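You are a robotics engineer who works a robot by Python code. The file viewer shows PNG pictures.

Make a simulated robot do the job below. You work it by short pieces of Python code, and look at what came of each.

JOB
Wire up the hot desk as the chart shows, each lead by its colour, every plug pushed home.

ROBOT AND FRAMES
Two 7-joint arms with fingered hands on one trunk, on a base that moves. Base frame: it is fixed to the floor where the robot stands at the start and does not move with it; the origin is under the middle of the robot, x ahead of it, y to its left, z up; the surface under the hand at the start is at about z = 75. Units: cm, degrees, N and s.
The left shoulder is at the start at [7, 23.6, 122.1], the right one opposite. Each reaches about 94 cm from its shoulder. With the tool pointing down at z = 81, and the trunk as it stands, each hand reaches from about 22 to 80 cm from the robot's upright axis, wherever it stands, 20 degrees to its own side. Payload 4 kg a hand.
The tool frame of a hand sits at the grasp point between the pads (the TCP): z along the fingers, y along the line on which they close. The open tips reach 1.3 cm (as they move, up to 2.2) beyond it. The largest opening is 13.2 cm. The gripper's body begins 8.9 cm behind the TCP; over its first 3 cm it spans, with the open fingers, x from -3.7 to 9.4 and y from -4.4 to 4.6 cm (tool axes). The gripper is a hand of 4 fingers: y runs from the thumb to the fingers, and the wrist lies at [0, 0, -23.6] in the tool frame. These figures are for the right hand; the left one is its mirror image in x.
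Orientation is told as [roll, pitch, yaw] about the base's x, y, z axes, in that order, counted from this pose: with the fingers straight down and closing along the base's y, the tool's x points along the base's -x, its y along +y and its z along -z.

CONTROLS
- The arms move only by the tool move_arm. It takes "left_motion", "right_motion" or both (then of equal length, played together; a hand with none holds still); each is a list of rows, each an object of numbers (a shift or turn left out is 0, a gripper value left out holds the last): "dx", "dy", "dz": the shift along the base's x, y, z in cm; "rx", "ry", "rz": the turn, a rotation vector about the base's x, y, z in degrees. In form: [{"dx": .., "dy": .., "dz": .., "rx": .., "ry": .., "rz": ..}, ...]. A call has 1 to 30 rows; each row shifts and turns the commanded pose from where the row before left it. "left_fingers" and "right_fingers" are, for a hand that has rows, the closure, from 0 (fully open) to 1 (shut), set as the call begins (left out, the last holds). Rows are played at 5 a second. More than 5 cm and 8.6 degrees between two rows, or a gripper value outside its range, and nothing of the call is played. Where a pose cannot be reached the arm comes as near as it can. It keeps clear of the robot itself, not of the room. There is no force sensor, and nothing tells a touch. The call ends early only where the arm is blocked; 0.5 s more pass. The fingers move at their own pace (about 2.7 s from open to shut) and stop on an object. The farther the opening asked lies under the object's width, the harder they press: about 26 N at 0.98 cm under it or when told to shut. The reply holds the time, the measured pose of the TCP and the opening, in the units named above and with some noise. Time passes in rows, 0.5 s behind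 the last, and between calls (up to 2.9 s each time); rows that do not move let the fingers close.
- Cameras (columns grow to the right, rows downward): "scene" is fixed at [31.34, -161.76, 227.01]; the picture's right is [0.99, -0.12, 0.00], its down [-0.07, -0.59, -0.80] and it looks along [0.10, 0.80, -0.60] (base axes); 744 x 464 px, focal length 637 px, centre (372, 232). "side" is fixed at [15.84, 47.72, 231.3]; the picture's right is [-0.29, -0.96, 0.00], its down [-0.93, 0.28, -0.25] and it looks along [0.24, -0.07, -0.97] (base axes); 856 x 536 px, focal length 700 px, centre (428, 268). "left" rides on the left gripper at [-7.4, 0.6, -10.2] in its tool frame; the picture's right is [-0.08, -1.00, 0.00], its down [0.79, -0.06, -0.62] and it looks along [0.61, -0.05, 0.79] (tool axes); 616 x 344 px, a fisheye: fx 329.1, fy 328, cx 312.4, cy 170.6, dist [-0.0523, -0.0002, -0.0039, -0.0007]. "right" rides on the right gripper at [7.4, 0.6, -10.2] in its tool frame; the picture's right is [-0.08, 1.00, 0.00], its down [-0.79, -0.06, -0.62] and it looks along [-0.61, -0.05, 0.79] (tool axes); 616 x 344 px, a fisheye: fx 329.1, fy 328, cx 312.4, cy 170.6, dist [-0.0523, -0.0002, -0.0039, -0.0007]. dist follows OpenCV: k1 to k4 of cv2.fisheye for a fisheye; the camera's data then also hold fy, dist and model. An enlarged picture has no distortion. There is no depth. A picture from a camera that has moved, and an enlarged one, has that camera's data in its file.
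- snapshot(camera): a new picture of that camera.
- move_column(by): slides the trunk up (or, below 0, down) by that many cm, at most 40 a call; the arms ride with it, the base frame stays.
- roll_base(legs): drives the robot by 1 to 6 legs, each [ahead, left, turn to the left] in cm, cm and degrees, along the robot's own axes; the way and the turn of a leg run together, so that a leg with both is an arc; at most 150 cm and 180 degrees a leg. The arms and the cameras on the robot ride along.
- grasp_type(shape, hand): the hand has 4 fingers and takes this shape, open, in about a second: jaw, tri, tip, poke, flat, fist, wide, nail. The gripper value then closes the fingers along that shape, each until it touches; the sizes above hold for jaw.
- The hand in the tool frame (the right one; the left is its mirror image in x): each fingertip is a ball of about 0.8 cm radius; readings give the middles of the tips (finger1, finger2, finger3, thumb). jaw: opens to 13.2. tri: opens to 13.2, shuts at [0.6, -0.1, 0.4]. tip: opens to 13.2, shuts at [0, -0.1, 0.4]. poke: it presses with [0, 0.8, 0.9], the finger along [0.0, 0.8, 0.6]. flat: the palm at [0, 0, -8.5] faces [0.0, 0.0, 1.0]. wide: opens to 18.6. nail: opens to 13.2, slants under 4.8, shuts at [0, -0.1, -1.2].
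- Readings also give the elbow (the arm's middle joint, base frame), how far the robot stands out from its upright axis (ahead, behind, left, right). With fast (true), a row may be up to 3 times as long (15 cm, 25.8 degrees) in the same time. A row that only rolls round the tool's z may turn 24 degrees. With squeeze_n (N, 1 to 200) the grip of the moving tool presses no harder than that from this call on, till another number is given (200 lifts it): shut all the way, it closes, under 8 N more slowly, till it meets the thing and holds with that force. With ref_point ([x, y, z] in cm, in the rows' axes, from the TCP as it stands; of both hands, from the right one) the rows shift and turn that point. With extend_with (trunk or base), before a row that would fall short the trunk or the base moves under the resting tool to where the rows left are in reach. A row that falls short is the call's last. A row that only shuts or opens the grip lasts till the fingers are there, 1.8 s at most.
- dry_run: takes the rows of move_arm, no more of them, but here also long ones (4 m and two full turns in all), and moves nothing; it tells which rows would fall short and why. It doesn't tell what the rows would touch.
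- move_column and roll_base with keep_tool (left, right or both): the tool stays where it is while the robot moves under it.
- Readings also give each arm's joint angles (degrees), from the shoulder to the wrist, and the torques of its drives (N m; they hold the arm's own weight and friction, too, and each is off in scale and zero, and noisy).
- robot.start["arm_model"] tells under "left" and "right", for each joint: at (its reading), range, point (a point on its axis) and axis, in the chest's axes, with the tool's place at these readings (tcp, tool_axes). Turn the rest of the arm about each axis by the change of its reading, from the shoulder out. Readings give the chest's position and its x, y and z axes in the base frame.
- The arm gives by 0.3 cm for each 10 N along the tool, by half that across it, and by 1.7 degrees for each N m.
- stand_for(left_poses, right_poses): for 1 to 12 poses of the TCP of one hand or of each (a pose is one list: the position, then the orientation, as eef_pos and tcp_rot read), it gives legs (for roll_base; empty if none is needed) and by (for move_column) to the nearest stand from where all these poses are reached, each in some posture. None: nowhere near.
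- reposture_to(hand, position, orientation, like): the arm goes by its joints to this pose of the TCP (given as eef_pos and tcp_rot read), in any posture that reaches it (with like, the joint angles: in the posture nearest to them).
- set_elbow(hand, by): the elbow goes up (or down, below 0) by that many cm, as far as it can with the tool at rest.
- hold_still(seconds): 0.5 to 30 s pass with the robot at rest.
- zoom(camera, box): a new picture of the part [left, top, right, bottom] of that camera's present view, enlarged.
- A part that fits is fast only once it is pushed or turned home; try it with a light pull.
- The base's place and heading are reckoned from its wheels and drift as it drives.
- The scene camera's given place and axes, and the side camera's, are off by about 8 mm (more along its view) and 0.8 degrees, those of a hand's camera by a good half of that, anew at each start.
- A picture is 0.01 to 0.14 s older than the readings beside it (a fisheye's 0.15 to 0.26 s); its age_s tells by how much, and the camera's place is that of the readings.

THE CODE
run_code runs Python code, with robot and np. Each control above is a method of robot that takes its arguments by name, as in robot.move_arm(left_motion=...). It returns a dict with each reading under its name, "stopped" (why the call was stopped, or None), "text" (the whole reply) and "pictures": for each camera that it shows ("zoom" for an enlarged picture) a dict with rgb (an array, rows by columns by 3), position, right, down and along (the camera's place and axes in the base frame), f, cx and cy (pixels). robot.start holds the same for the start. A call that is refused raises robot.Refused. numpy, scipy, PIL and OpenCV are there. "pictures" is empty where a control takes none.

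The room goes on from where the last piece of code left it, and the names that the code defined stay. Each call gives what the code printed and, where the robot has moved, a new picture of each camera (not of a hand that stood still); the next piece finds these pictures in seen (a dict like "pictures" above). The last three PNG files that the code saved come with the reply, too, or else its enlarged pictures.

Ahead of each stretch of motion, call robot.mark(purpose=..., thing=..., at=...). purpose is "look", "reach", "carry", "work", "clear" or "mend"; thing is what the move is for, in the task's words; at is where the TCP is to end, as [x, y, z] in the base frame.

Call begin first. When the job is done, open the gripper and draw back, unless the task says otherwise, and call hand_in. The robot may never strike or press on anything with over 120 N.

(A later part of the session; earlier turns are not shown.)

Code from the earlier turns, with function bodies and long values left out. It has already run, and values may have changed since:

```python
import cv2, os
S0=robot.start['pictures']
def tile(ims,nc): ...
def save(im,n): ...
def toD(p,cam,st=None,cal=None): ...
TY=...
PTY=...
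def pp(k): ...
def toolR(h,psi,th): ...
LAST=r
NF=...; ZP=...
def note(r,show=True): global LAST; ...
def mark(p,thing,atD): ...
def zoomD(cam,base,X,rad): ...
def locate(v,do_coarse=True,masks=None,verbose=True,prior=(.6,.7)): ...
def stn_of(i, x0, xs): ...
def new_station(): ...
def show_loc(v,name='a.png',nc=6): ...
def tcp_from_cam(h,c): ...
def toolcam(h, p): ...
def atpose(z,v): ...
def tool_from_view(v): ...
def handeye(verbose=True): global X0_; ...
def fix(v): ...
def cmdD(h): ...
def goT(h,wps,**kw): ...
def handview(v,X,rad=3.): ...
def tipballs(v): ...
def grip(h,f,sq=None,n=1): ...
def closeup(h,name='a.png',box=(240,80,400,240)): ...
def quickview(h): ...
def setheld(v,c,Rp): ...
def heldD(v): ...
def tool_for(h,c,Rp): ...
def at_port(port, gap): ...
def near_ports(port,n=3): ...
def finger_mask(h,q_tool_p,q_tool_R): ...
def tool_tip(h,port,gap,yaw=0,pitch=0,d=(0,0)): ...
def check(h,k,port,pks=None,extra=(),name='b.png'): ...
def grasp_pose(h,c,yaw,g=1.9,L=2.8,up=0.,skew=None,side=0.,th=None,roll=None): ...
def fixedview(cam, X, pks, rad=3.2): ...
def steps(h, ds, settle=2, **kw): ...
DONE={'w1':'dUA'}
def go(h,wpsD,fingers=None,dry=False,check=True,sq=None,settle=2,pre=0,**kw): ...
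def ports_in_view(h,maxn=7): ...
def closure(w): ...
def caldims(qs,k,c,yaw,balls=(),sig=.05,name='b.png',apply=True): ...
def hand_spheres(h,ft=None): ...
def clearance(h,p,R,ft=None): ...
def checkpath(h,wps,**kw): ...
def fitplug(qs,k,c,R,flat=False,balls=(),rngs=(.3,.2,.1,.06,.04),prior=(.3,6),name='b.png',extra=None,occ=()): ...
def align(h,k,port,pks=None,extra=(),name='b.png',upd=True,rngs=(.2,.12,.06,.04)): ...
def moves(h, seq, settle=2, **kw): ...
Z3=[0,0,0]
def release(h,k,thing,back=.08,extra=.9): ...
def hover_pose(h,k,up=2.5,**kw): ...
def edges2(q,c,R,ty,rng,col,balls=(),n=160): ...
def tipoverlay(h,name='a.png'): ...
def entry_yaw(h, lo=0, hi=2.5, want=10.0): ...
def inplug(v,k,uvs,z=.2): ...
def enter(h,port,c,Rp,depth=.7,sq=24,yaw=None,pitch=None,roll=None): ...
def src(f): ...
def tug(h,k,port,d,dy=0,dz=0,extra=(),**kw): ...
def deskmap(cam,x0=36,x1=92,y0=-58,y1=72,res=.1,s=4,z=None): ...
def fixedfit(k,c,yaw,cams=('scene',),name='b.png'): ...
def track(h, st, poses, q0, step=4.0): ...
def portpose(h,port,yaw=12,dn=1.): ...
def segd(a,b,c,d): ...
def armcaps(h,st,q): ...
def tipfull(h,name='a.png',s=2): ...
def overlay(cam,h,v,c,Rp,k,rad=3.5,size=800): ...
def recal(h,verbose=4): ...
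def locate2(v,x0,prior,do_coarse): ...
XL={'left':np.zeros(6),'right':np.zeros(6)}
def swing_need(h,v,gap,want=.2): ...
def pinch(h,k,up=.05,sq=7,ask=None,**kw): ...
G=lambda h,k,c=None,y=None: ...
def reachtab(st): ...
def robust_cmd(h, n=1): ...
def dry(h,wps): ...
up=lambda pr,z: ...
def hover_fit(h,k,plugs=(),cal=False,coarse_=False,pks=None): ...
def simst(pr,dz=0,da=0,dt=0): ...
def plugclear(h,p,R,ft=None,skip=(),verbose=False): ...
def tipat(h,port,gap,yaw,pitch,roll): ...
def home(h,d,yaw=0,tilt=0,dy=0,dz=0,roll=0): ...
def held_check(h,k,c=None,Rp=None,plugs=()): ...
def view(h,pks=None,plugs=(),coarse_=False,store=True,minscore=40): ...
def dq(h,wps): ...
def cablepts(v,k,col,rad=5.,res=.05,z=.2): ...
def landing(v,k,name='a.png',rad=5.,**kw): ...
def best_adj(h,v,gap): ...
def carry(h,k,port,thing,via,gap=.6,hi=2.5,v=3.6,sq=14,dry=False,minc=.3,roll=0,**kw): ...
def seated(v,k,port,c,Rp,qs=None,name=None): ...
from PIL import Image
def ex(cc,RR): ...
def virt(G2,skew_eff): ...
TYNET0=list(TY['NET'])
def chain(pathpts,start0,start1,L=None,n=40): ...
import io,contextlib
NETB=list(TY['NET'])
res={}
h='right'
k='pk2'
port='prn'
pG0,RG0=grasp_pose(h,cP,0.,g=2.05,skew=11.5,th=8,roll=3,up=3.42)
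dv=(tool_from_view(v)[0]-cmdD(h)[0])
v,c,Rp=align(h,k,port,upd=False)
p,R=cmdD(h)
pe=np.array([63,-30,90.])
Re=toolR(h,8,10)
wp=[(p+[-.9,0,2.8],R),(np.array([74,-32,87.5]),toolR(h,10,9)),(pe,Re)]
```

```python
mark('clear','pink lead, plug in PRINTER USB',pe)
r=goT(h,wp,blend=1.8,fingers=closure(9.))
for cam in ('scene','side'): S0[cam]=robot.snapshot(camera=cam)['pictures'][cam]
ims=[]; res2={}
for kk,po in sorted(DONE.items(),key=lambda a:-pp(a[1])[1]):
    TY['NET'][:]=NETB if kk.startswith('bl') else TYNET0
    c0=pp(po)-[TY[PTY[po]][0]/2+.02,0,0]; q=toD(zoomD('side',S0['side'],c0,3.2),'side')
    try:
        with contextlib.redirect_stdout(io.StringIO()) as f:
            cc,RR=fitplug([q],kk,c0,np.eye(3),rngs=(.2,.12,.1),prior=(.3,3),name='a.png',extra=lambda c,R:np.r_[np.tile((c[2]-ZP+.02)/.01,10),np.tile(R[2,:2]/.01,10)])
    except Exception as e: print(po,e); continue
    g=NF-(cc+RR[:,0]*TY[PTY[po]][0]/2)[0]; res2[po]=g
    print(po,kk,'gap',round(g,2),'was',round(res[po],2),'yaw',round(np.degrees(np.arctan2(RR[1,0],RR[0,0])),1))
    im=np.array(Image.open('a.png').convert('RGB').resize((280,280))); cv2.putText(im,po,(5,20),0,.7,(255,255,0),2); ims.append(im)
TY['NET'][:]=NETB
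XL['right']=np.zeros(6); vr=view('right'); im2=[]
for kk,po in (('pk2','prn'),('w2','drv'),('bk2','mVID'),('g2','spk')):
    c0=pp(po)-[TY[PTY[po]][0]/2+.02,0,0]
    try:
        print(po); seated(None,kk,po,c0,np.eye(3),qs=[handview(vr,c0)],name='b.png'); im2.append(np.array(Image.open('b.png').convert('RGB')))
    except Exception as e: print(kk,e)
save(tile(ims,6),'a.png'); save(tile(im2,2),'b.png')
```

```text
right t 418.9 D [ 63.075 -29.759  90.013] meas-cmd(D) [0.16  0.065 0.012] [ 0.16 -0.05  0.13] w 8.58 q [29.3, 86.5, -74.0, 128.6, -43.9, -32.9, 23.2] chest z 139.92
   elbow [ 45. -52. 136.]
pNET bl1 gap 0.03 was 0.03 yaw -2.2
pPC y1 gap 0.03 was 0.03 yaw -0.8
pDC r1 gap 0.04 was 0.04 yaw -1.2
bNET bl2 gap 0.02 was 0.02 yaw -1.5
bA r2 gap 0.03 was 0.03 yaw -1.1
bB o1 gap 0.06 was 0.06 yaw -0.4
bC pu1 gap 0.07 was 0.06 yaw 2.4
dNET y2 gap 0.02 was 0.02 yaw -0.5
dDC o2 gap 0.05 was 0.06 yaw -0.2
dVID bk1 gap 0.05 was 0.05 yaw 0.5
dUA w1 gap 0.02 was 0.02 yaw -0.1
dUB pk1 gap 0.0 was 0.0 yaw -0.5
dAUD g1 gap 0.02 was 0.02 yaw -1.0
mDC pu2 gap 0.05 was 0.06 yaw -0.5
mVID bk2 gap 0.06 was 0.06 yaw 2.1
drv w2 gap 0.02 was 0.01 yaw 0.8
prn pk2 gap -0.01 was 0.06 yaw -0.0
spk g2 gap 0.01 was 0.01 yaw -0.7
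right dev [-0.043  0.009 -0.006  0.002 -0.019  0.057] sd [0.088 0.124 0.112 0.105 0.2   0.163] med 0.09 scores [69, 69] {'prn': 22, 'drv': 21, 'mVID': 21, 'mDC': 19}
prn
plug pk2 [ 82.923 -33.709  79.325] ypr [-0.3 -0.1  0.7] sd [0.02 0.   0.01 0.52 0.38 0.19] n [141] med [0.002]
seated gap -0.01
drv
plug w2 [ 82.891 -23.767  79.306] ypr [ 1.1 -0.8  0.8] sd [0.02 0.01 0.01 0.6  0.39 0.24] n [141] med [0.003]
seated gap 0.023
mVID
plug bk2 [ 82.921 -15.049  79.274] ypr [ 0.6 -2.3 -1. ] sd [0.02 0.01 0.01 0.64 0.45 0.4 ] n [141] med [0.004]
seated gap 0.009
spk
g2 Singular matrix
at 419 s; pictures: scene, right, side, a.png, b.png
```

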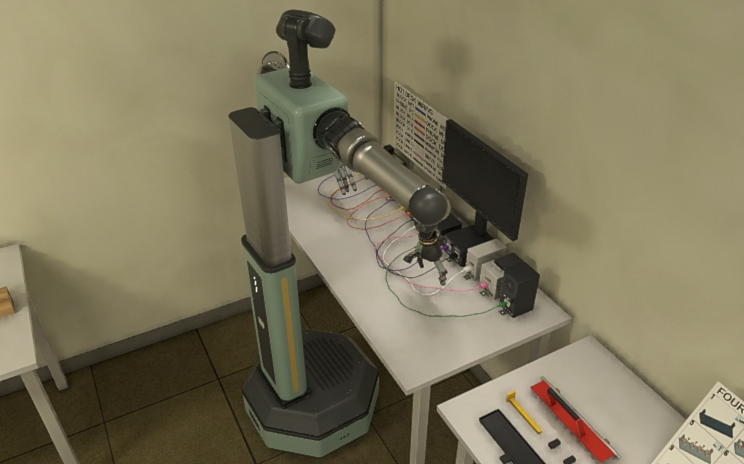

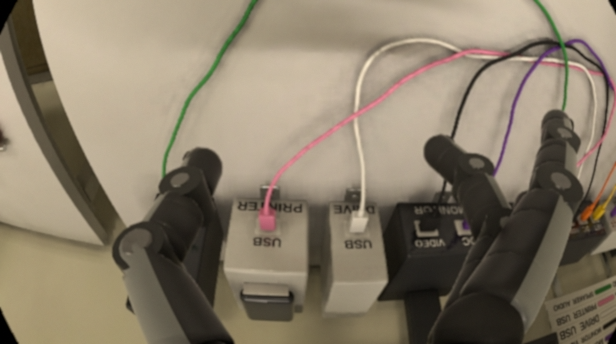

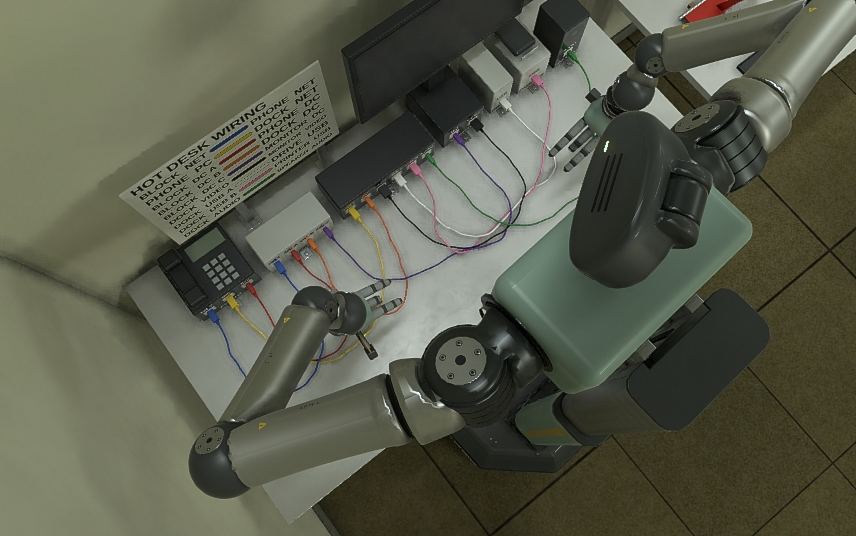

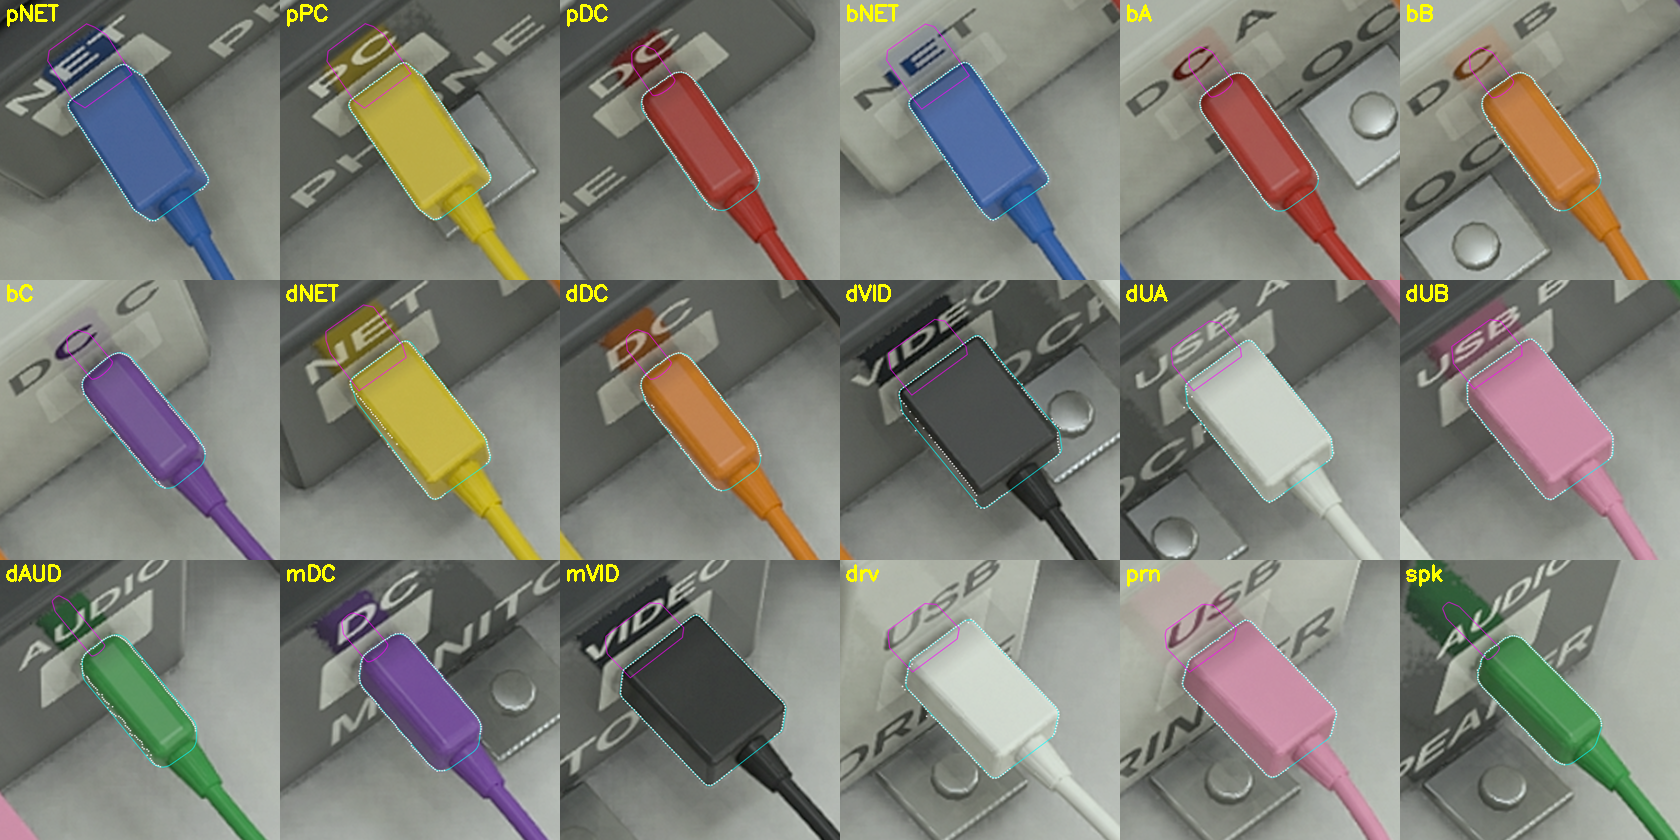

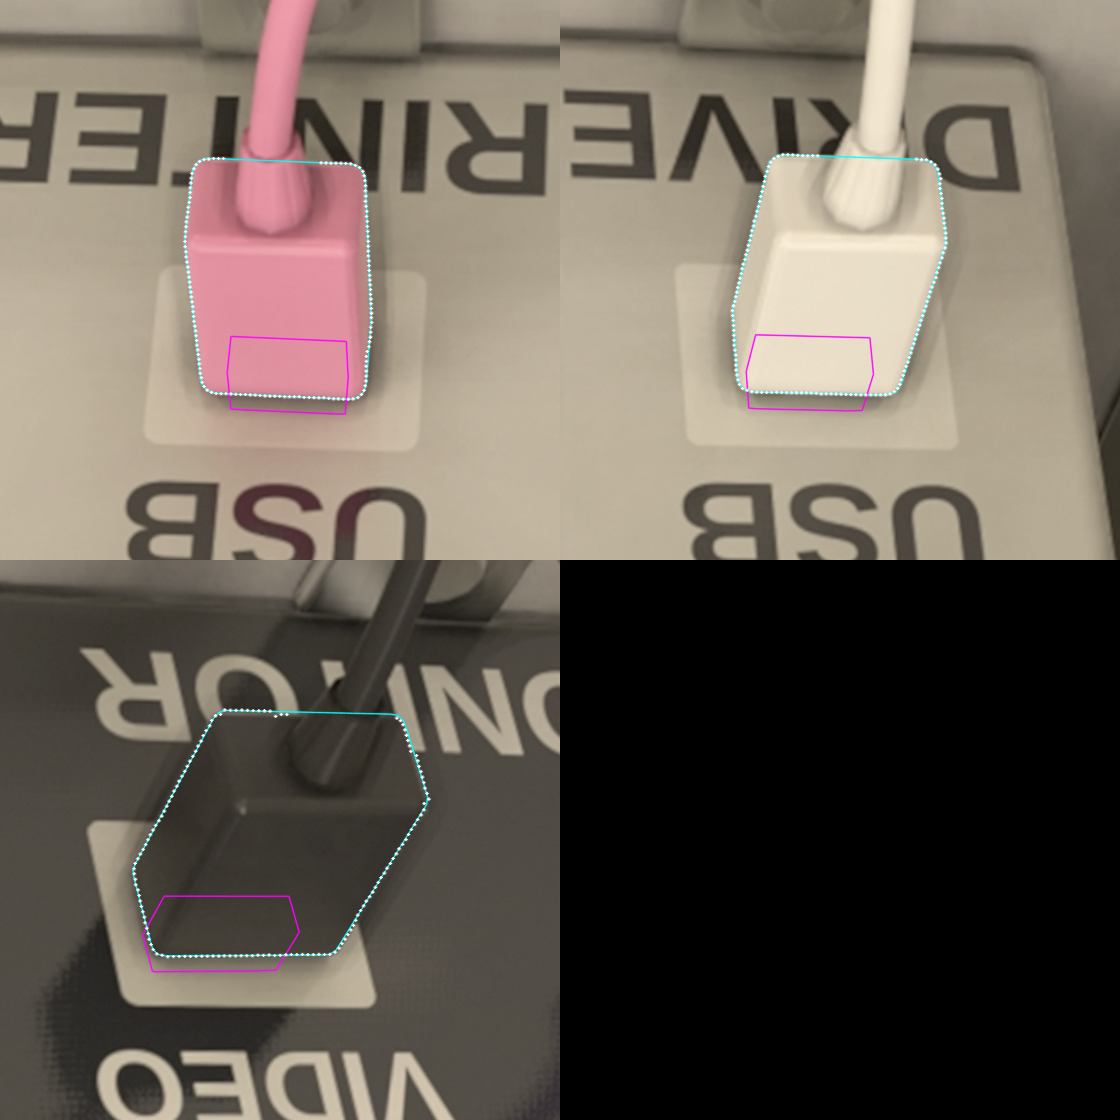

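Request:
hand_in()

```text
Handed in.
```

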